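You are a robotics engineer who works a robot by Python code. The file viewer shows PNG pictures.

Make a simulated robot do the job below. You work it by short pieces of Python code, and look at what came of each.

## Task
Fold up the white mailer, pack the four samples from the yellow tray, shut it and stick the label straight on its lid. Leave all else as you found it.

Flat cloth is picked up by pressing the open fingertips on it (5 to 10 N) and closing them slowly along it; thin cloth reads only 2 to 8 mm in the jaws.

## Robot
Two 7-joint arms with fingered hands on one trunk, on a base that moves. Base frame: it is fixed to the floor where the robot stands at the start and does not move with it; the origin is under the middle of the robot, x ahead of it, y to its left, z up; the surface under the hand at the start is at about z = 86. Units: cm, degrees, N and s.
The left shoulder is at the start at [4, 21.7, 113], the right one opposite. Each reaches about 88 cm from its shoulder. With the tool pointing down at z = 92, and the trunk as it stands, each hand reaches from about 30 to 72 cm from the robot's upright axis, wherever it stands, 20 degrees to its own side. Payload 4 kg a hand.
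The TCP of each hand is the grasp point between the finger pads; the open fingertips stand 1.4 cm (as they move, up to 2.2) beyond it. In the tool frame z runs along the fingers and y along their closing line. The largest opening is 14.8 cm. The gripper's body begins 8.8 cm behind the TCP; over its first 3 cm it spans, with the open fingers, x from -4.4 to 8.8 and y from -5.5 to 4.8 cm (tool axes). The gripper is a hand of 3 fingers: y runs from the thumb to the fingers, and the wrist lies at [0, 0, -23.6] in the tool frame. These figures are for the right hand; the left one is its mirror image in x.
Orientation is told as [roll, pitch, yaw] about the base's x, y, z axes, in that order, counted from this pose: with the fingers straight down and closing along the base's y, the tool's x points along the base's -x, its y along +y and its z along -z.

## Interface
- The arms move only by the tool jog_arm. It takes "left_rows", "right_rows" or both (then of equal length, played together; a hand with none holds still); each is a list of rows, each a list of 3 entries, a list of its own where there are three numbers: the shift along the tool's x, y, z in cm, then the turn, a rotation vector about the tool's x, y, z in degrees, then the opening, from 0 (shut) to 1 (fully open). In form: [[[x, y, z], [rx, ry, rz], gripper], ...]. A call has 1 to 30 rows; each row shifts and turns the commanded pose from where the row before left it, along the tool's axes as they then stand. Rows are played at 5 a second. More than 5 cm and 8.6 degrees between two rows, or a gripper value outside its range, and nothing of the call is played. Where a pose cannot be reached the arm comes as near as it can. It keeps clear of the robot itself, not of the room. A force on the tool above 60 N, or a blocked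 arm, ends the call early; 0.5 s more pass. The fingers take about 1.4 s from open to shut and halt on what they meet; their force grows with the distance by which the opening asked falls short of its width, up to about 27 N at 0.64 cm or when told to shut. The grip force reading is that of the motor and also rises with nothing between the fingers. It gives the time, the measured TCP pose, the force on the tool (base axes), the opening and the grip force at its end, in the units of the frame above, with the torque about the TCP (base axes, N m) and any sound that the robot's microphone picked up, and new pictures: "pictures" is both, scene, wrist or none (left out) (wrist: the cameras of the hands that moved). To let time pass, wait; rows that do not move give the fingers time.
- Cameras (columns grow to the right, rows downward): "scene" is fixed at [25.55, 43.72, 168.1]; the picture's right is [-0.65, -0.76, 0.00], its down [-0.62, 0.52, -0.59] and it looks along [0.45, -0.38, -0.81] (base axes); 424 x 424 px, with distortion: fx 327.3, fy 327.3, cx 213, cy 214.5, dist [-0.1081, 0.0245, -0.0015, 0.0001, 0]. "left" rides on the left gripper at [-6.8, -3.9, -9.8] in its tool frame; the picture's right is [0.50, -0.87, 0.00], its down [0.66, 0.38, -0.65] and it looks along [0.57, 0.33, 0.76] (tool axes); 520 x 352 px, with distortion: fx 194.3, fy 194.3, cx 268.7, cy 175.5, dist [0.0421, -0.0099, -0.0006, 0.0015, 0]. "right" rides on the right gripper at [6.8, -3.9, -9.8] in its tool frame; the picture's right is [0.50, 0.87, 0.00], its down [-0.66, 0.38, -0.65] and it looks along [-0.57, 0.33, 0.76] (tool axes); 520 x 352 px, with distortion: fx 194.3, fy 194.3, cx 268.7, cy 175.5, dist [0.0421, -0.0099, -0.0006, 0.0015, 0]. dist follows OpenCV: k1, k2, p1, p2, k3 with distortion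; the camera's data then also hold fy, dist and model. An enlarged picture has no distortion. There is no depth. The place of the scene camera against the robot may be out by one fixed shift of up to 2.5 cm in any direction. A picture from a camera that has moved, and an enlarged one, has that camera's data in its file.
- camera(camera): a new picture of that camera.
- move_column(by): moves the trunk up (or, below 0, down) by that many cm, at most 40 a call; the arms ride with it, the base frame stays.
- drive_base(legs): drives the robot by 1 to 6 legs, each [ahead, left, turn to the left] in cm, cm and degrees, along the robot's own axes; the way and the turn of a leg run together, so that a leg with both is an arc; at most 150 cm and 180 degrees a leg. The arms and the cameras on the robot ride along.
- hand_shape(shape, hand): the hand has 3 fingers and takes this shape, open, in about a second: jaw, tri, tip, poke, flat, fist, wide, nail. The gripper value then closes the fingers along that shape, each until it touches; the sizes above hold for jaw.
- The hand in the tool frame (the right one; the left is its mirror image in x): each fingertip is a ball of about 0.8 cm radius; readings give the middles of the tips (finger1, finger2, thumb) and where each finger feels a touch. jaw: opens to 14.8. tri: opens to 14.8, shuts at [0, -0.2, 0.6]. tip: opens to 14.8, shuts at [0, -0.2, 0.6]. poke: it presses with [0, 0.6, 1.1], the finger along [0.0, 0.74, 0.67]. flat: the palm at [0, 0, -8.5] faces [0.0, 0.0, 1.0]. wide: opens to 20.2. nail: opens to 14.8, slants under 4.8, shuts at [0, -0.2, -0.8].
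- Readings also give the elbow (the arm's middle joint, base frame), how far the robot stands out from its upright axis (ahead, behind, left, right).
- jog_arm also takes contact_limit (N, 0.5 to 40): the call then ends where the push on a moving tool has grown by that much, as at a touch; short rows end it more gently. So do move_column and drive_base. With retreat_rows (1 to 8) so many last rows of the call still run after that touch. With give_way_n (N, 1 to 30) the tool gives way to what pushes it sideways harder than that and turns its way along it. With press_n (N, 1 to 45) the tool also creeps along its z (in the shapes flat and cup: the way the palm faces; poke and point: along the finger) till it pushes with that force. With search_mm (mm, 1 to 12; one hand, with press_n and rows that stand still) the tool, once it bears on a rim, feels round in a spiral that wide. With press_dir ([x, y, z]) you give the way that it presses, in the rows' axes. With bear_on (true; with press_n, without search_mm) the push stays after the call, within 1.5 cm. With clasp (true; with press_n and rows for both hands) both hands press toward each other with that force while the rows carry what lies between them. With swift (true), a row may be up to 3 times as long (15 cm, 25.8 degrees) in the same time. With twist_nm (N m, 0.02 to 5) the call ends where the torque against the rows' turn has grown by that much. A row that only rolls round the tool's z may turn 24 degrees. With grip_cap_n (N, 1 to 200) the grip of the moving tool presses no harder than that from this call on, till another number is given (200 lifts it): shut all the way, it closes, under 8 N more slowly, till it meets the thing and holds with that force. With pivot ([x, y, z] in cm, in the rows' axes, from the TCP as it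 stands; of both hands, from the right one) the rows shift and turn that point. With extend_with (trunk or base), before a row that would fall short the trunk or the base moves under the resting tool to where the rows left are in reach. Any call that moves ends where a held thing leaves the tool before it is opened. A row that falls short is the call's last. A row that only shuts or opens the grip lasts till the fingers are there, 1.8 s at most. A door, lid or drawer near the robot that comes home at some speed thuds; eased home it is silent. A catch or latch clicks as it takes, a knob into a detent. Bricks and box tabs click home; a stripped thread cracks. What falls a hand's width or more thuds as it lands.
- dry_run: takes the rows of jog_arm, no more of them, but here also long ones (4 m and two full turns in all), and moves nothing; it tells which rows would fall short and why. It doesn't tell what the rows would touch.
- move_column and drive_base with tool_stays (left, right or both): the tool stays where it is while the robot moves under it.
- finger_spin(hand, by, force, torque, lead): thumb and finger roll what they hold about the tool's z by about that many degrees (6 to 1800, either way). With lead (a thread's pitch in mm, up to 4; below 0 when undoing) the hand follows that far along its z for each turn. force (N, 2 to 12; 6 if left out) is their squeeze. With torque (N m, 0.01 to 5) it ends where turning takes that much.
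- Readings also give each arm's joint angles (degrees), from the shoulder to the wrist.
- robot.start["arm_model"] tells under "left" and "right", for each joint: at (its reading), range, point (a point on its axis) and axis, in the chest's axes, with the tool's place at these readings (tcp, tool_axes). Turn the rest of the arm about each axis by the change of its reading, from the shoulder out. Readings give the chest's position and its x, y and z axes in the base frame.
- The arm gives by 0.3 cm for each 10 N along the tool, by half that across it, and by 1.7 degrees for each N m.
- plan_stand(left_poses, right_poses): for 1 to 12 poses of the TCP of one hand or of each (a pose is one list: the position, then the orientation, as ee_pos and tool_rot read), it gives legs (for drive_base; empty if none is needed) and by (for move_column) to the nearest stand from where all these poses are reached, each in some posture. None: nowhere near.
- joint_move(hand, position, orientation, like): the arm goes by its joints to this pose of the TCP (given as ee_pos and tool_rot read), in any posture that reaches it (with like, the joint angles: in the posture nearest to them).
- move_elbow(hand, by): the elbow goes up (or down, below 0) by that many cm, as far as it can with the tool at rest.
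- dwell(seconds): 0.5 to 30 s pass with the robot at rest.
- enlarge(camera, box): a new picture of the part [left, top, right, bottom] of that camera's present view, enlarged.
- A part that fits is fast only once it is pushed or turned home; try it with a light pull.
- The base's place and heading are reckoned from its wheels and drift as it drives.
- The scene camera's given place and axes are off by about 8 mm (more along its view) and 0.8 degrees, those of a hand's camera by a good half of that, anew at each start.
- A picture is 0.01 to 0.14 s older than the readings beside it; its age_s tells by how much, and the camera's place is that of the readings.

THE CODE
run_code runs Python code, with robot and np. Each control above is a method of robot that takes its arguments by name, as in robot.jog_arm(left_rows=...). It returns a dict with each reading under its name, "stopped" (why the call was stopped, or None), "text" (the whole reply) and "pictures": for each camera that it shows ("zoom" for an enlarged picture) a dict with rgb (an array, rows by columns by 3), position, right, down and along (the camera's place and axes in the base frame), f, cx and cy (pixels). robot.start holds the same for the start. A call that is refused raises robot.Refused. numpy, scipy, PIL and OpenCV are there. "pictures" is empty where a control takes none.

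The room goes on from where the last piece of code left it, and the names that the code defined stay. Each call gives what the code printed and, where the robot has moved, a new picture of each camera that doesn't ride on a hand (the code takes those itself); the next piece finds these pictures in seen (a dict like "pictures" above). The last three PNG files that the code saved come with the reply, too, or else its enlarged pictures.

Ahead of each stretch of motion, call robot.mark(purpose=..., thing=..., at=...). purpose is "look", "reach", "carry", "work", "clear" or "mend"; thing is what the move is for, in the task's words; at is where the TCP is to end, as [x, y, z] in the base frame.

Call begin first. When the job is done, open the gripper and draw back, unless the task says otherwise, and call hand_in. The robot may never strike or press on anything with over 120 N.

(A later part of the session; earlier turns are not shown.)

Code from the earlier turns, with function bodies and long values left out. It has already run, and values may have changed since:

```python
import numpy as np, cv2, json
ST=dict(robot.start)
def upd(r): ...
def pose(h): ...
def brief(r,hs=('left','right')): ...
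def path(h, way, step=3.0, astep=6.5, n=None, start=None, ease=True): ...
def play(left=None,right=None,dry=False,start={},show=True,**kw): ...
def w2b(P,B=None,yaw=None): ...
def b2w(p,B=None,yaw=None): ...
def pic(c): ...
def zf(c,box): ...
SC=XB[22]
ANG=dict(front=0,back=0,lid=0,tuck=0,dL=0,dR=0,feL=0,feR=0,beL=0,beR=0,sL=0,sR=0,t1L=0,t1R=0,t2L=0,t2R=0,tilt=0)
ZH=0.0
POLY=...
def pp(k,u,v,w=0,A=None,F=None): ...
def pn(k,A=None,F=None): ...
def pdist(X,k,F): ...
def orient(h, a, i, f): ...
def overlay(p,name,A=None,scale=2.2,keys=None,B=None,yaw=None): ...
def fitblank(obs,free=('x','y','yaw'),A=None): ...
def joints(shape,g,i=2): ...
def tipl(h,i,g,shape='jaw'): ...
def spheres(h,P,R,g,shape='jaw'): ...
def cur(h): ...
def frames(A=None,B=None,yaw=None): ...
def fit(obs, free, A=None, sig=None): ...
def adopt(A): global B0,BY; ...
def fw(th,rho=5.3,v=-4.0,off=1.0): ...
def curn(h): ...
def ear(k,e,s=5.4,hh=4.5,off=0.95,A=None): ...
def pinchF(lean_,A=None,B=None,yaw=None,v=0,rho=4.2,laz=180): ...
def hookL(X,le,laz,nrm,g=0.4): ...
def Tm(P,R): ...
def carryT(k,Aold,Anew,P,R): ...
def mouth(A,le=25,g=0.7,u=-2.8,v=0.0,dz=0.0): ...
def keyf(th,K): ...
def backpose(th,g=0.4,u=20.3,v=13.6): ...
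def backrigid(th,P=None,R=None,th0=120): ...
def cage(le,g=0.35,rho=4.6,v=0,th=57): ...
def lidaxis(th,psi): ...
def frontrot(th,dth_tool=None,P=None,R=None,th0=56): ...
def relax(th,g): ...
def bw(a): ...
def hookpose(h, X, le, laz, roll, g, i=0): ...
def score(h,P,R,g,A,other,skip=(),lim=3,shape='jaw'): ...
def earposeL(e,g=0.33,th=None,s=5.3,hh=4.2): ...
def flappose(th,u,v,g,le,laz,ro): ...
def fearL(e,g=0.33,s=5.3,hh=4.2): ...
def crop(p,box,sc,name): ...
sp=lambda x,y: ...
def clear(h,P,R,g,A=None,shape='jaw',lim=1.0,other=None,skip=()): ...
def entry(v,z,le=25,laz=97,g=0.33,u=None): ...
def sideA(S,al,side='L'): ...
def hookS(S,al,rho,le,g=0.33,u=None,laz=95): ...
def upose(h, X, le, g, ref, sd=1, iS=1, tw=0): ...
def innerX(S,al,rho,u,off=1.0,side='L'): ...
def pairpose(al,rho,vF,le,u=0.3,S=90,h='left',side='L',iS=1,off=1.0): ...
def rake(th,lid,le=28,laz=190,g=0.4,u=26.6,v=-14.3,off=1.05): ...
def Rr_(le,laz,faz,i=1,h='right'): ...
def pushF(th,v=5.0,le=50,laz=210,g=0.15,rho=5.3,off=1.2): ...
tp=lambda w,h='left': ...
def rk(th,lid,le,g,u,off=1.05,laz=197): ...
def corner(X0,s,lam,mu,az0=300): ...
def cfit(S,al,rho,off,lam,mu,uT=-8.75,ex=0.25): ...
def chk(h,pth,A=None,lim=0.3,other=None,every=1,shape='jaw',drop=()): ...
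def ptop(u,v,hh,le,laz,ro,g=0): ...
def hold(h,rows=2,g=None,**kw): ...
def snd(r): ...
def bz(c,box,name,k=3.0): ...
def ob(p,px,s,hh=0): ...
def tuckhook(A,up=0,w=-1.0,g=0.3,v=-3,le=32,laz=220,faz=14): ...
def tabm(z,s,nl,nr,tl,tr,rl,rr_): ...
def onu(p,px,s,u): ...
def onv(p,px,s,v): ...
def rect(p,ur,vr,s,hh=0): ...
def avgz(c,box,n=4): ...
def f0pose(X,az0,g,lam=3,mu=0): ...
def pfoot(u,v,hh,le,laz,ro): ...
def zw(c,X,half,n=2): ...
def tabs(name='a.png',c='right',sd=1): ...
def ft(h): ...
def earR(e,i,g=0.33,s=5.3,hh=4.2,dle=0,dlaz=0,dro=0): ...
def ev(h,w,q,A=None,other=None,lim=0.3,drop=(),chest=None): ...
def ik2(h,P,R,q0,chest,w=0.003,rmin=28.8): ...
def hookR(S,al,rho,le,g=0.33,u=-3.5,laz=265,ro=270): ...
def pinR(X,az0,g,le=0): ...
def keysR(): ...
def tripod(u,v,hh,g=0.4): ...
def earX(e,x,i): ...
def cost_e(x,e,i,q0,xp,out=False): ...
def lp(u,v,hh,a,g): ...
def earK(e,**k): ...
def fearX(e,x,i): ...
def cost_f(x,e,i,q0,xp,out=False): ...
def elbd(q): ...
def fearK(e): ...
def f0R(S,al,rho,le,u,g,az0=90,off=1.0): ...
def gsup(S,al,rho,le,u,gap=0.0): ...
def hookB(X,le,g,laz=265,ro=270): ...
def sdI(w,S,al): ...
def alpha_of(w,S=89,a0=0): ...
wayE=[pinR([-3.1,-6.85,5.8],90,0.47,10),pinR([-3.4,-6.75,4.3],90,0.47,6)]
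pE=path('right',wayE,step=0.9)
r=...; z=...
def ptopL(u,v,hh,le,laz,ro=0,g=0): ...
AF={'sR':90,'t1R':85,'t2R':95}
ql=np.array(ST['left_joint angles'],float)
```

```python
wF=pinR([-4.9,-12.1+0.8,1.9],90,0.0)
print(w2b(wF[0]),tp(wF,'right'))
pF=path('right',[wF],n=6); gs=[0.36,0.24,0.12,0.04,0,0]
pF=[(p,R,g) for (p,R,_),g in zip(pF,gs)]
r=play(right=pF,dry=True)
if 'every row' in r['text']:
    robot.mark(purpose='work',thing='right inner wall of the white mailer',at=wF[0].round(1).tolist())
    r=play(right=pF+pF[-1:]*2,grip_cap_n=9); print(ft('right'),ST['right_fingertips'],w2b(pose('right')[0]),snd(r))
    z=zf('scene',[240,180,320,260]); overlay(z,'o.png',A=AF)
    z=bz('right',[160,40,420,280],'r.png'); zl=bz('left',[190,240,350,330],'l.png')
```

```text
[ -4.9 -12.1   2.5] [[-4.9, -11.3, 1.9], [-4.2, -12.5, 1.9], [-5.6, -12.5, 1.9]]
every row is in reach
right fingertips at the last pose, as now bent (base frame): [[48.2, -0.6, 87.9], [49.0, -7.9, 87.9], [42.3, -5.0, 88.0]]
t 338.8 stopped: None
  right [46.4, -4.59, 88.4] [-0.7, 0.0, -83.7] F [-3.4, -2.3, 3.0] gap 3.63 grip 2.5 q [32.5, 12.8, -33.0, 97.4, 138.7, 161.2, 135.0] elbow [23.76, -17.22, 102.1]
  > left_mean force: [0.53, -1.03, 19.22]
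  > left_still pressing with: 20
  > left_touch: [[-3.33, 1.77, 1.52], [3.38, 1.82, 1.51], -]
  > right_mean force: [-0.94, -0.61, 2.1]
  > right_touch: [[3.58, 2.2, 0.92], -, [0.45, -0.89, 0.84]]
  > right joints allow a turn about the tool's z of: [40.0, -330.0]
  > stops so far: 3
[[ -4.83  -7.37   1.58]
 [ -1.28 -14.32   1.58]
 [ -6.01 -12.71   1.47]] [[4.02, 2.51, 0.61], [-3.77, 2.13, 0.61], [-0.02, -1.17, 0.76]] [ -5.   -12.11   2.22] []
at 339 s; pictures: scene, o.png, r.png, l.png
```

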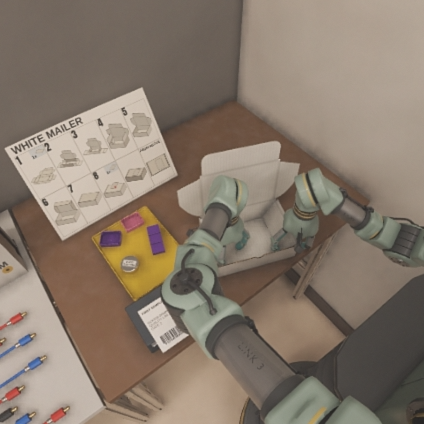

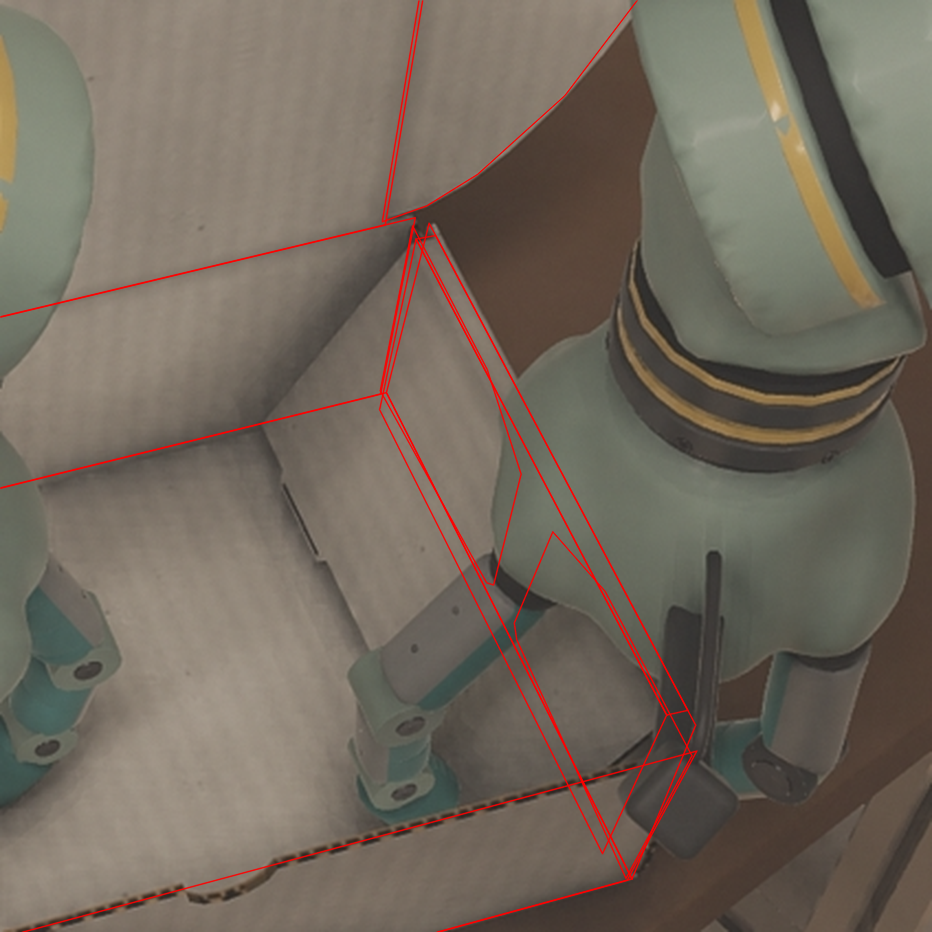

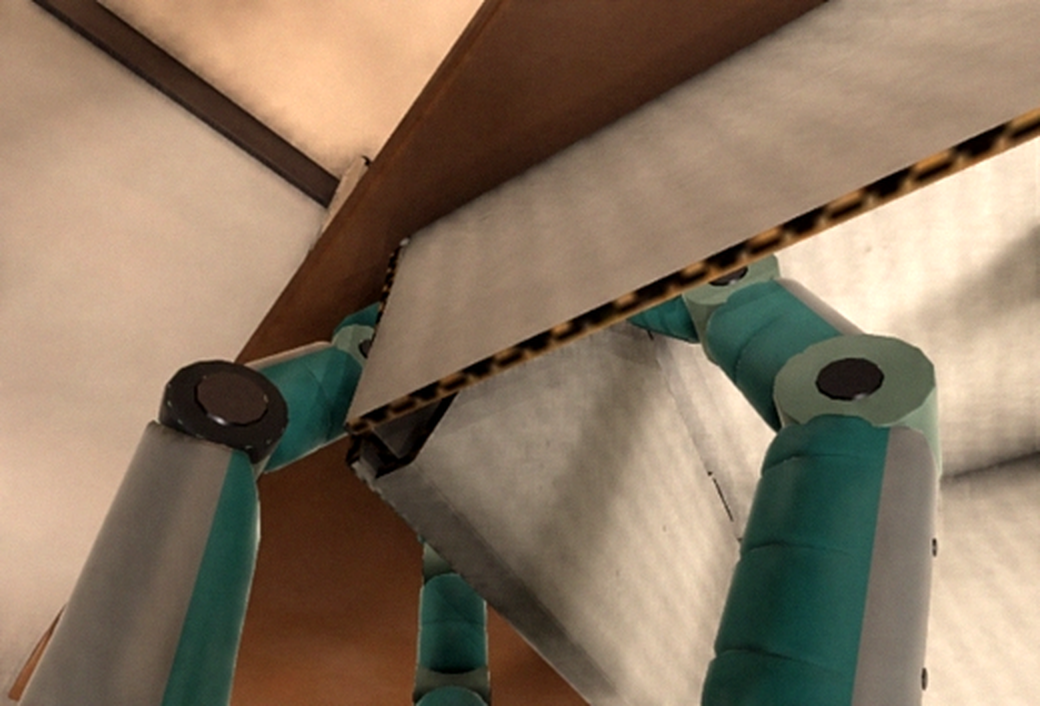

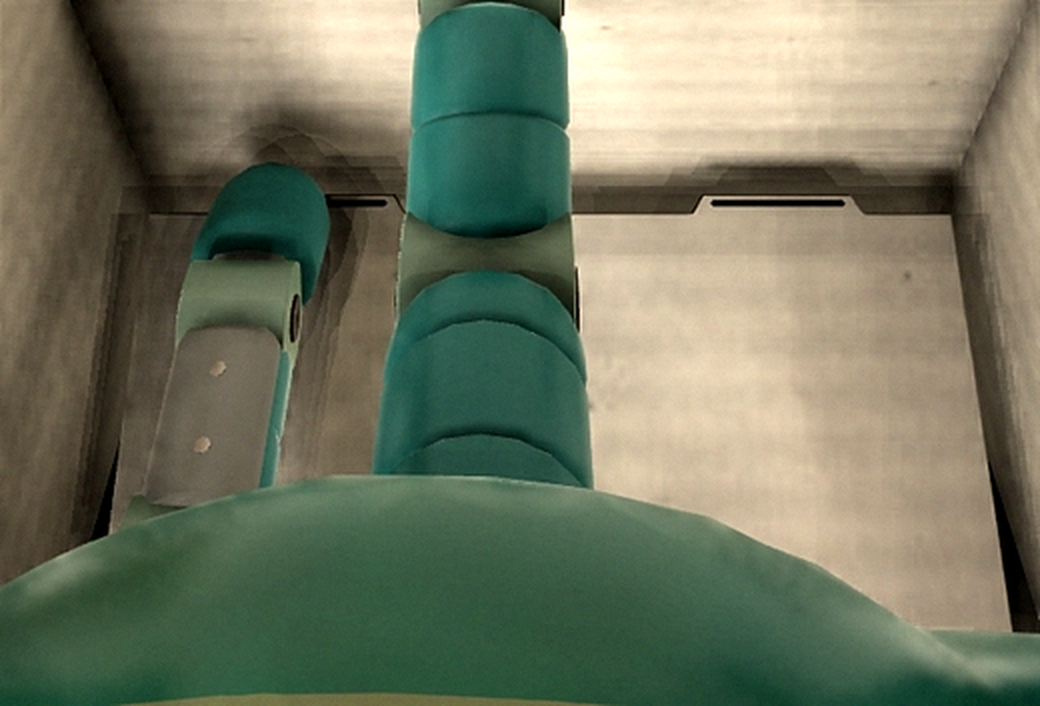

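```python
r=hold('right',rows=4,g=0.0); print(ft('right'),ST['right_fingertips'],w2b(pose('right')[0]),snd(r))
zl=bz('left',[190,240,350,330],'l.png')
```

```text
t 340.2 stopped: None
  right [46.38, -4.81, 88.32] [-0.7, -0.3, -83.6] F [-4.0, -5.5, 1.5] gap 2.15 grip 9.3 q [32.4, 12.9, -33.0, 97.3, 138.7, 161.1, 134.9] elbow [23.51, -17.33, 101.95]
  > left_mean force: [0.83, -0.27, 19.77]
  > left_still pressing with: 20
  > left_touch: [[-3.36, 1.87, 1.52], [3.03, 1.53, 1.42], -]
  > right_mean force: [-3.98, -3.56, 0.66]
  > right_touch: [[2.55, 1.6, 0.71], -, [0.48, -0.09, 0.63]]
  > right joints allow a turn about the tool's z of: [40.0, -330.0]
  > stops so far: 3
[[ -4.85  -8.73   1.64]
 [ -2.65 -13.66   1.74]
 [ -5.32 -12.55   1.48]] [[3.07, 1.87, 0.46], [-2.3, 1.31, 0.4], [0.0, -0.45, 0.67]] [ -4.93 -12.32   2.14] []
at 340 s; pictures: scene, l.png
```

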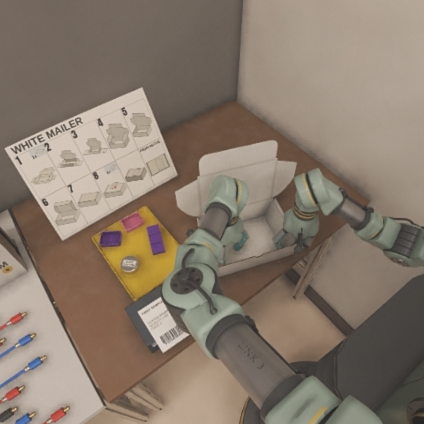

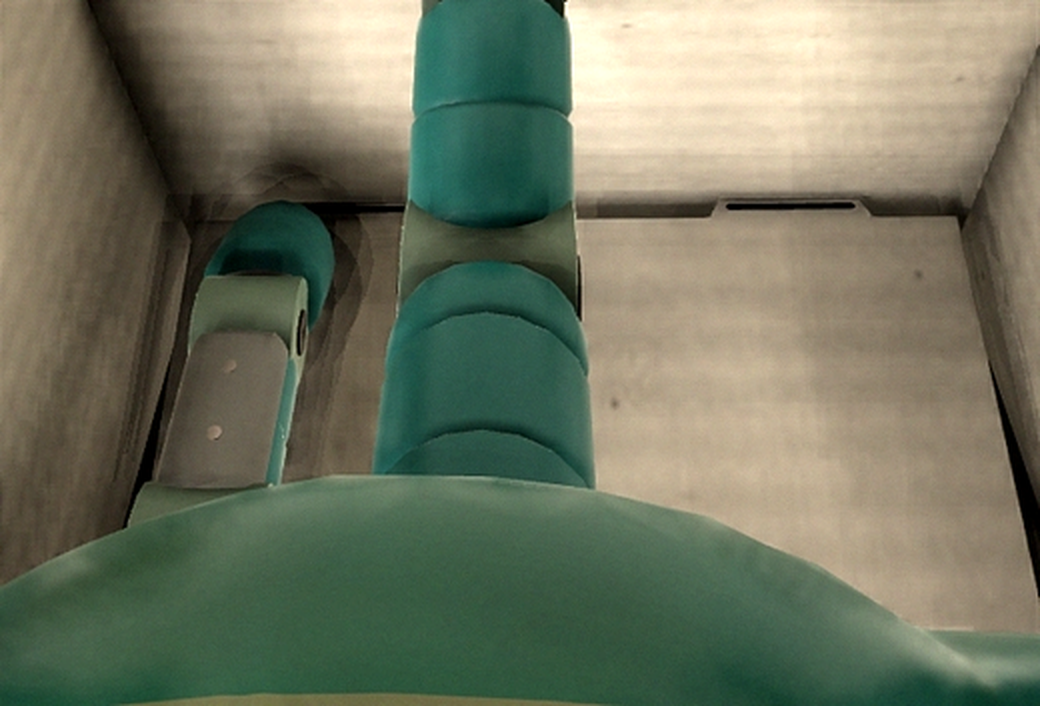

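```python
zl=bz('left',[285,258,345,290],'l.png'); z=zf('scene',[240,180,320,260]); overlay(z,'o.png',A={'sR':90,'t1R':85,'t2R':81})
z=bz('right',[220,130,340,220],'r.png')
```

```text
at 340 s; pictures: l.png, o.png, r.png
```

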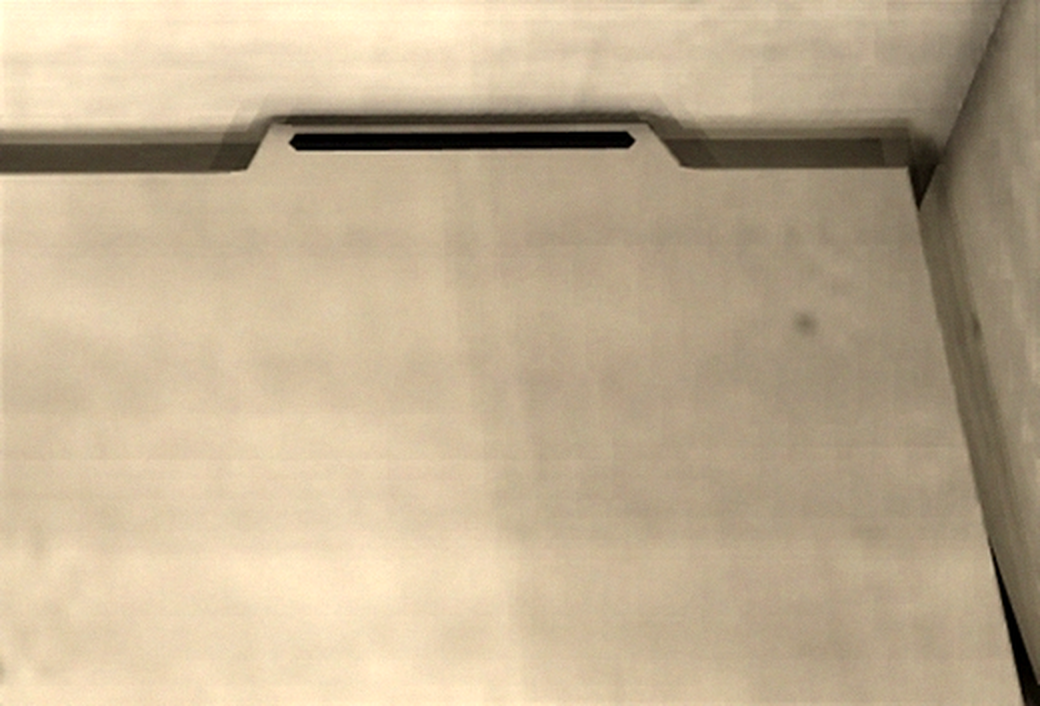

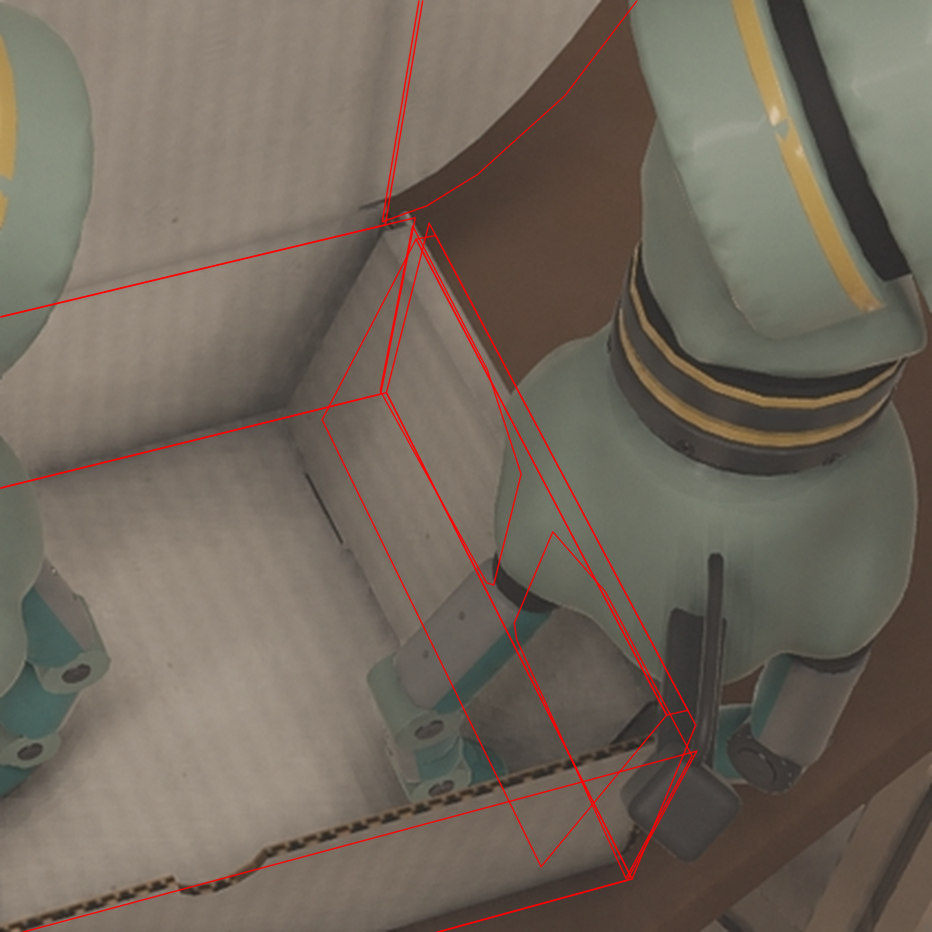

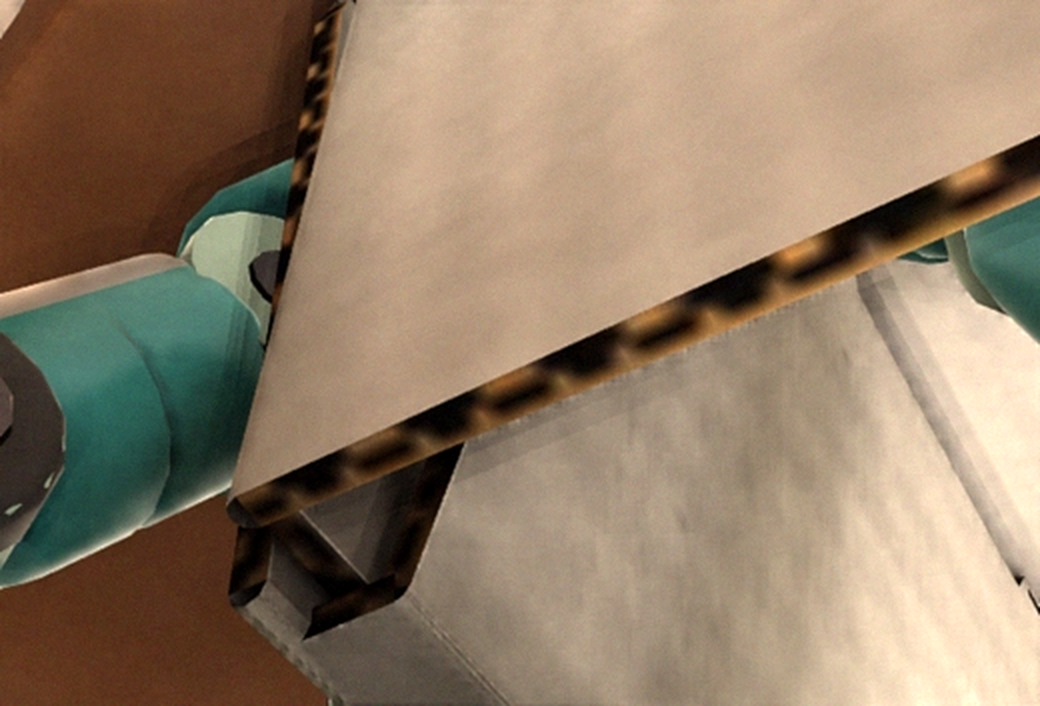

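```python
A1={'sR':90,'t1R':85,'t2R':78}
z=zf('scene',[160,90,360,290]); overlay(z,'o.png',A=A1); pl=pic('left'); overlay(pl,'l.png',A=A1,scale=2); pr=pic('right'); overlay(pr,'r.png',A=A1,scale=2)
print(ST['left_ee_pos'],ST['left_tool_rot'],ST['left_ft_force'],ft('left'),ST['robot x, y, heading'],ST['chest position'])
```

```text
[57.88, 11.16, 87.74] [0.2, -0.3, 96.2] [1.5, 0.6, 20.3] [[-4.12  8.79  0.94]
 [-0.74  3.47  0.9 ]
 [ 2.55  8.87  1.1 ]] [1.36, 13.21, -5.4] [1.44, 13.06, 130.88]
at 340 s; pictures: o.png, l.png, r.png
```

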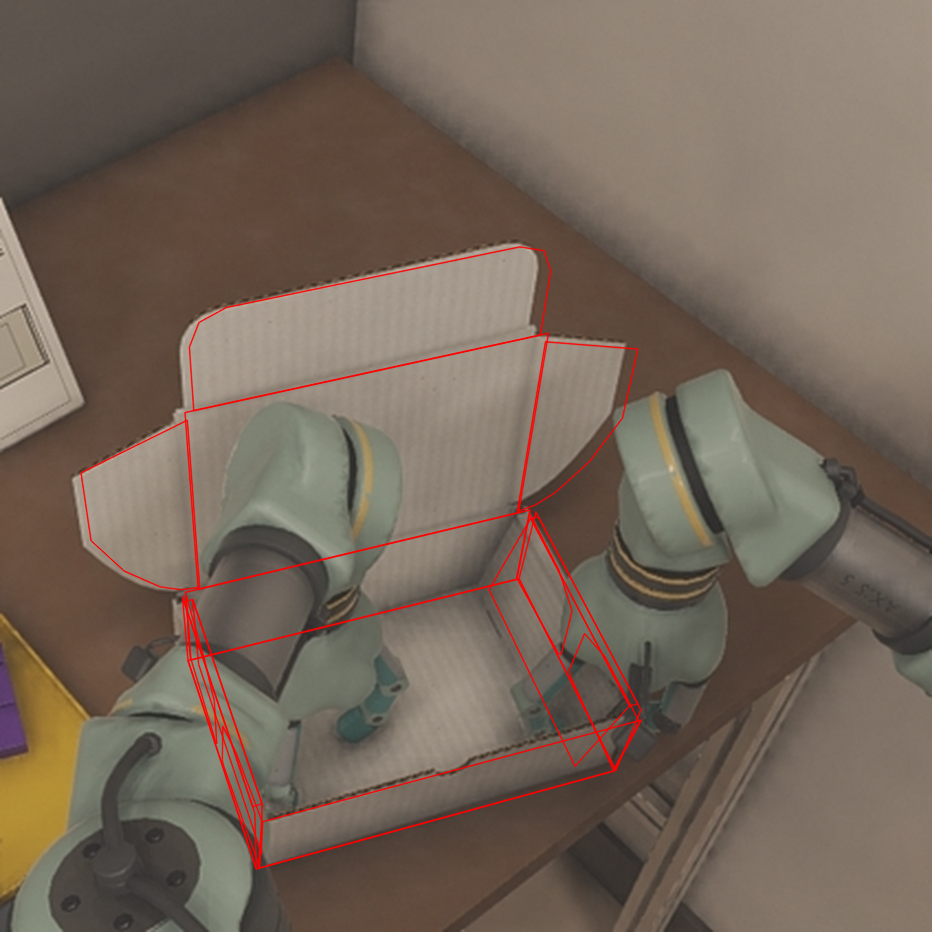

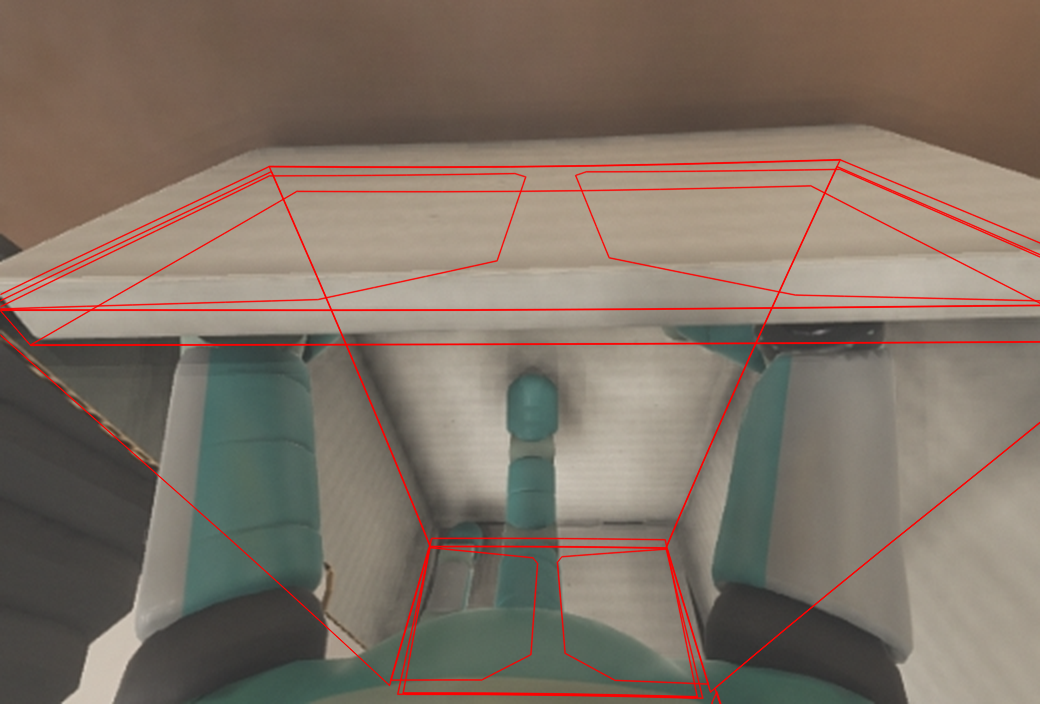

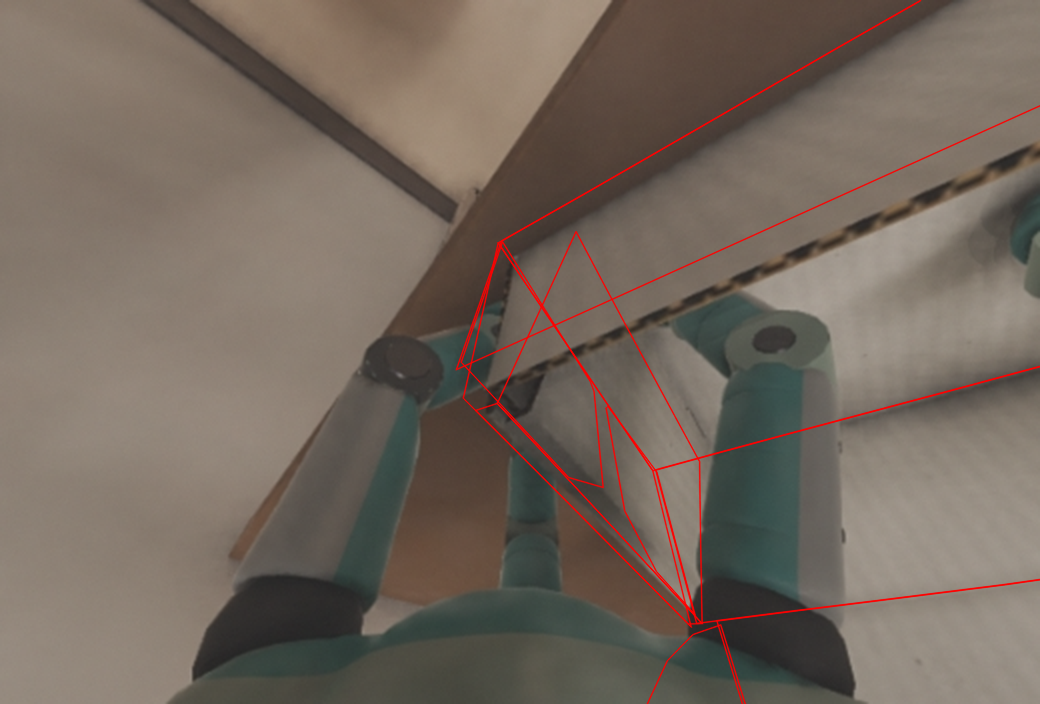

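```python
P,R=pose('right'); d=(R.T@bw([0,-0.18,0])).round(3).tolist()
r=upd(robot.jog_arm(right_rows=[[d,[0,0,0],0]]*2+[[[0,0,0],[0,0,0],0]]*4,grip_cap_n=200)); brief(r,['right']); print(ft('right'),ST['right_fingertips'],w2b(pose('right')[0]),snd(r))
zl=bz('left',[190,240,350,330],'l.png'); z=bz('right',[220,130,400,260],'r.png'); z=zf('scene',[160,90,360,290]); overlay(z,'o.png',A=AF)
```

```text
t 342.0 stopped: None
  right [46.28, -4.99, 88.18] [-0.8, -0.2, -83.6] F [-2.6, -2.9, -0.1] gap 1.08 grip 24.1 q [32.1, 13.2, -32.8, 97.6, 138.7, 161.1, 134.7] elbow [23.46, -17.59, 101.67]
  > left_mean force: [2.28, 1.97, 19.64]
  > left_still pressing with: 20
  > left_touch: [[-3.25, 1.94, 1.51], [3.12, 1.7, 1.4], [0.43, -4.07, 1.38]]
  > right_mean force: [-3.75, -2.35, -0.16]
  > right_touch: [[1.11, 1.0, 0.13], -, [0.1, 0.52, 0.28]]
  > right joints allow a turn about the tool's z of: [40.0, -330.0]
  > stops so far: 3
[[ -4.64 -10.4    1.76]
 [ -3.9  -12.95   2.05]
 [ -4.68 -12.32   1.67]] [[1.68, 1.33, 0.22], [-0.9, 0.69, -0.06], [0.04, 0.34, 0.33]] [ -4.95 -12.52   2.  ] []
at 342 s; pictures: scene, l.png, r.png, o.png
```

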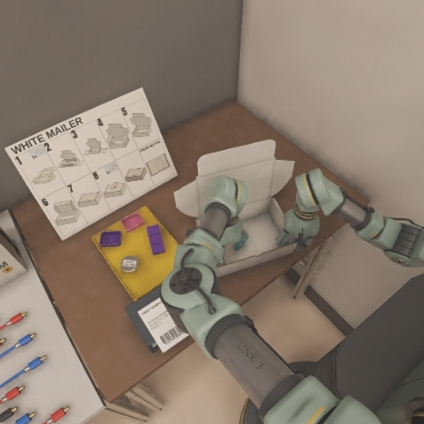

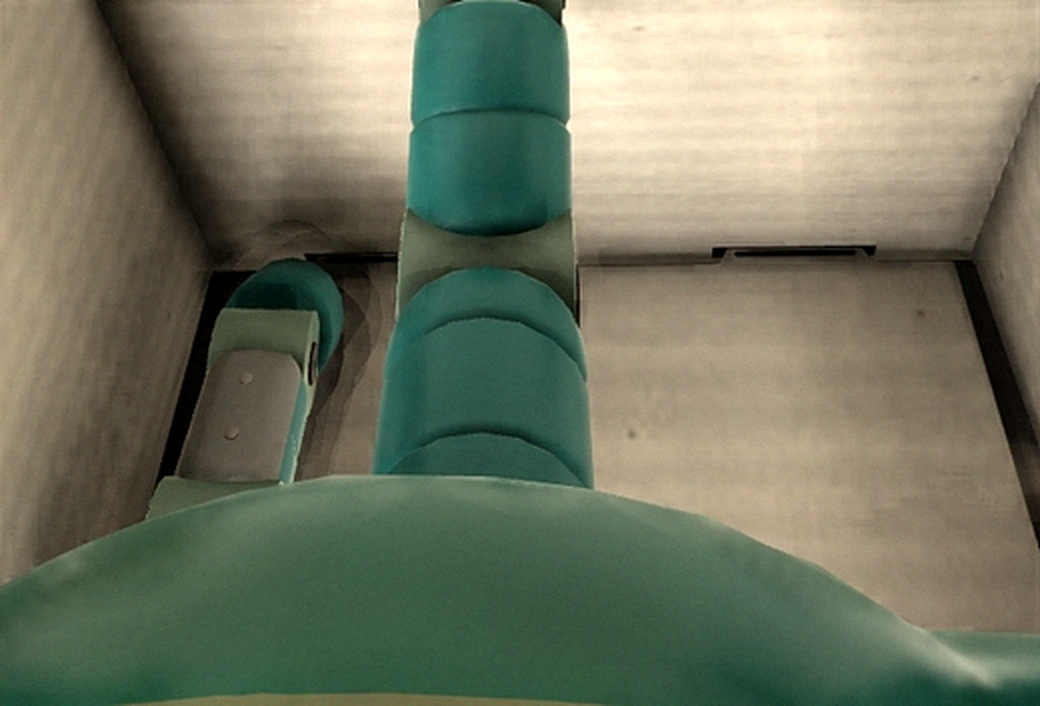

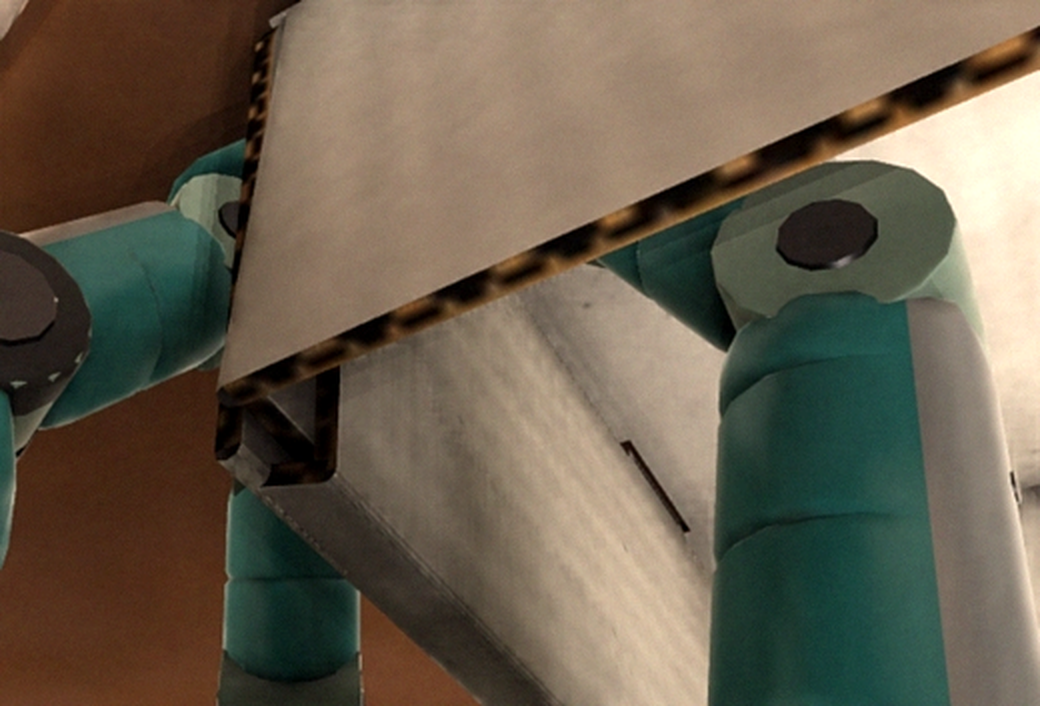

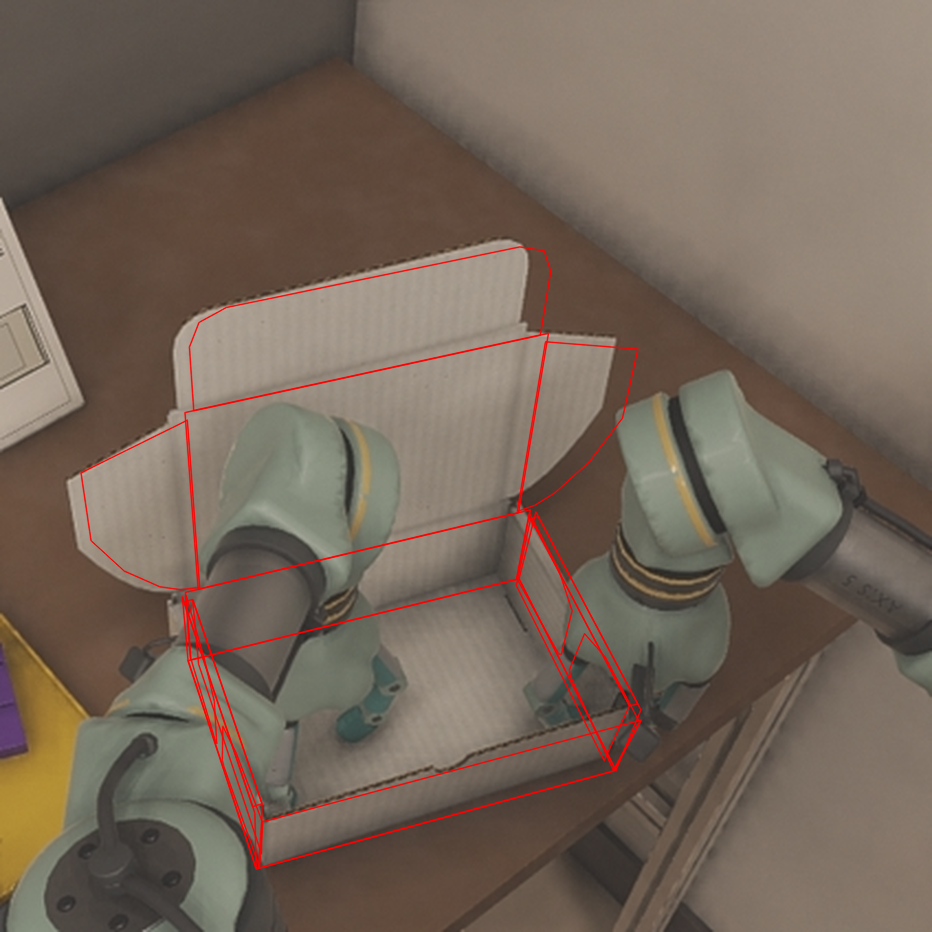

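```python
print(POLY['dL'],POLY['dR'],POLY['front'],POLY['tR'],POLY['lid'],ZH,SC)
zs=avgz('scene',[190,190,320,290],3); zs['rgb']=zs['rgb'].astype(np.uint8); overlay(zs,'o.png',A=AF,scale=2.4,keys=['base']); print(zs['rgb'].shape)
pr=pic('right'); overlay(pr,'r.png',A=AF,scale=2,keys=['base']); pl=pic('left'); overlay(pl,'l.png',A=AF,scale=2,keys=['base'])
```

```text
[[15.05 10.7 ]
 [15.25 11.9 ]
 [15.99 13.2 ]
 [18.18 15.27]
 [21.45 16.97]
 [27.02 16.95]
 [29.2  10.7 ]] [[ 15.05 -10.7 ]
 [ 15.25 -11.9 ]
 [ 15.99 -13.2 ]
 [ 18.18 -15.27]
 [ 21.45 -16.97]
 [ 27.02 -16.95]
 [ 29.2  -10.7 ]] [[ -7.8  -11.67]
 [-14.8  -11.67]
 [-14.8   11.67]
 [ -7.8   11.67]] [[ -7.38 -19.1 ]
 [  7.38 -19.1 ]
 [  7.38 -19.65]
 [ -7.38 -19.65]] [[ 14.9 -10.8]
 [ 29.8 -10.8]
 [ 29.8  10.8]
 [ 14.9  10.8]] 0.0 0.9896104349415786
(424, 424, 3)
at 342 s; pictures: o.png, r.png, l.png
```

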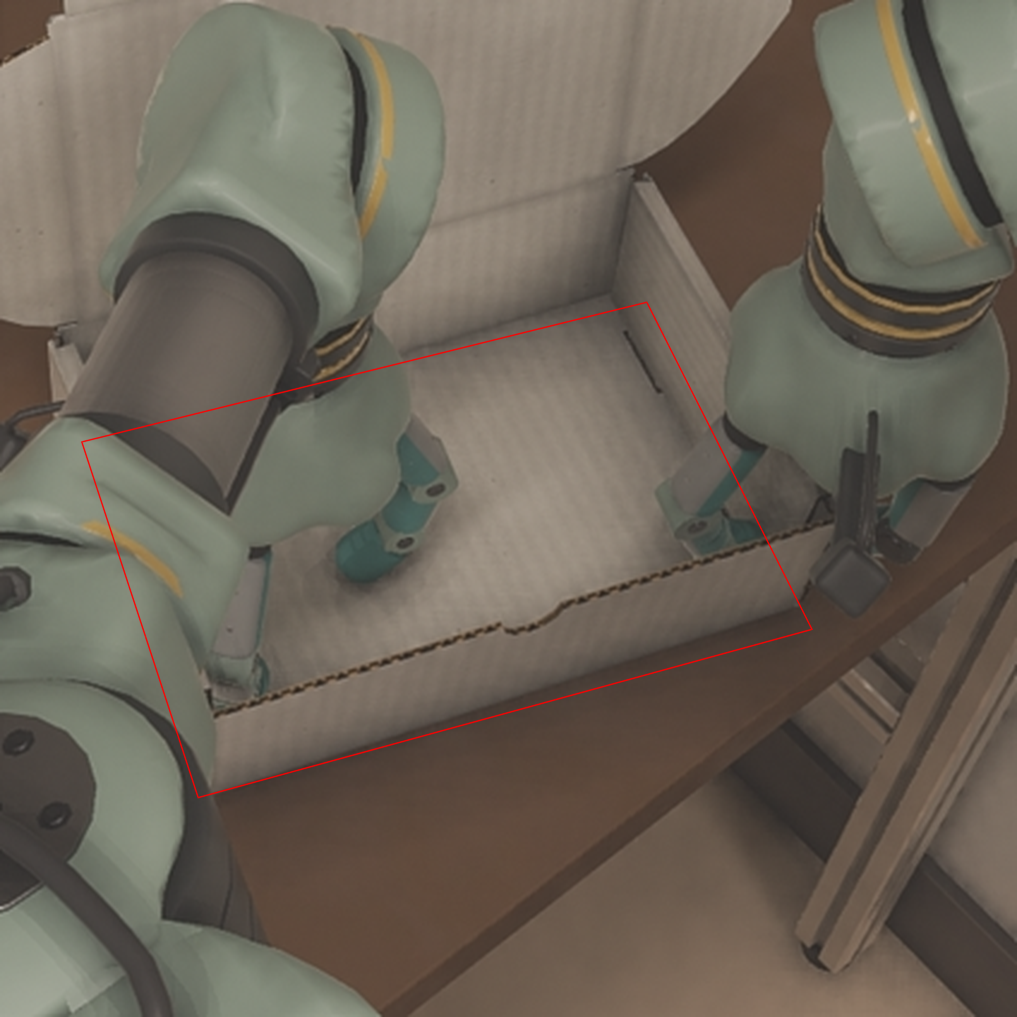

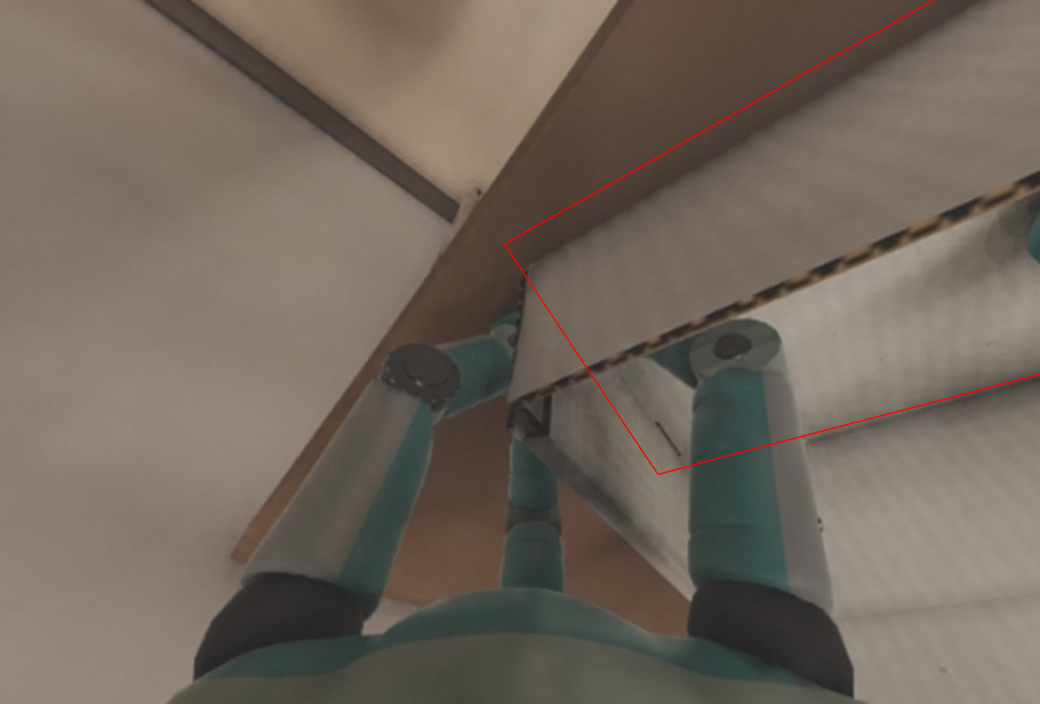

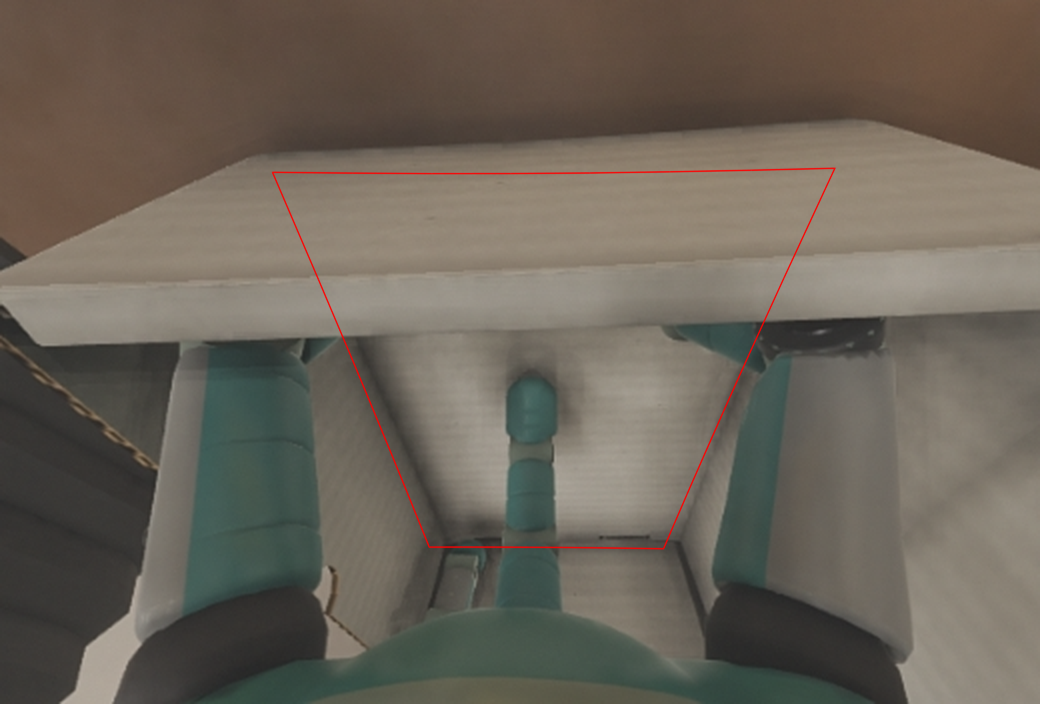

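```python
ANG.update(sR=90,t1R=70,t2R=110)
FT=((-14.8,-11,-0.1),(-14.8,11,-0.1)); FB=((-7.8,-11,-0.2),(-7.8,11,-0.2))
obs=[(zs,2.4,'front',FT,p) for p in((220,714),(500,627),(570,605),(828,522))]+[(zs,2.4,'base',(5.33,-11.0),(626,332)),(zs,2.4,'base',(2.8,-11.0),(660,392)),(zs,2.4,'tR',(7.38,-19.4,-0.2),(643,180))]
obs+=[(pr,2,'front',(-14.8,-11.67,-0.1),(510,407)),(pr,2,'front',(-7.8,-11.67,-0.2),(530,265)),(pr,2,'front',FT,(1035,180)),(pr,2,'base',(2.8,-11.0),(657,422)),(pr,2,'base',(5.33,-11.0),(680,456))]
obs+=[(pl,2,'sL',(-7.8,11.8,-0.2),(252,157)),(pl,2,'sL',(7.8,11.8,-0.2),(868,120)),(pl,2,'base',(2.8,-11.1),(600,538)),(pl,2,'base',(5.33,-11.1),(650,537))]
A2=fit(obs,['dx','dy','dyaw','front','roll','sR'])
A3=fit(obs[7:],['dx','dy','dyaw','front','roll'])
overlay(pr,'r.png',A=A2,scale=2); overlay(pl,'l.png',A=A2,scale=2); overlay(z,'o.png',A=A2)
```

```text
{'dx': (0.69, 0.0), 'dy': (0.25, 0.0), 'dyaw': (2.64, 0.2), 'front': (86.8, 0.5), 'roll': (0.03, 0.3), 'sR': (90.39, 0.9)} max err 0.29
{'dx': (0.74, 0.0), 'dy': (0.28, 0.0), 'dyaw': (2.76, 0.2), 'front': (87.92, 0.8), 'roll': (0.32, 0.3)} max err 0.35
at 342 s; pictures: r.png, l.png, o.png
```

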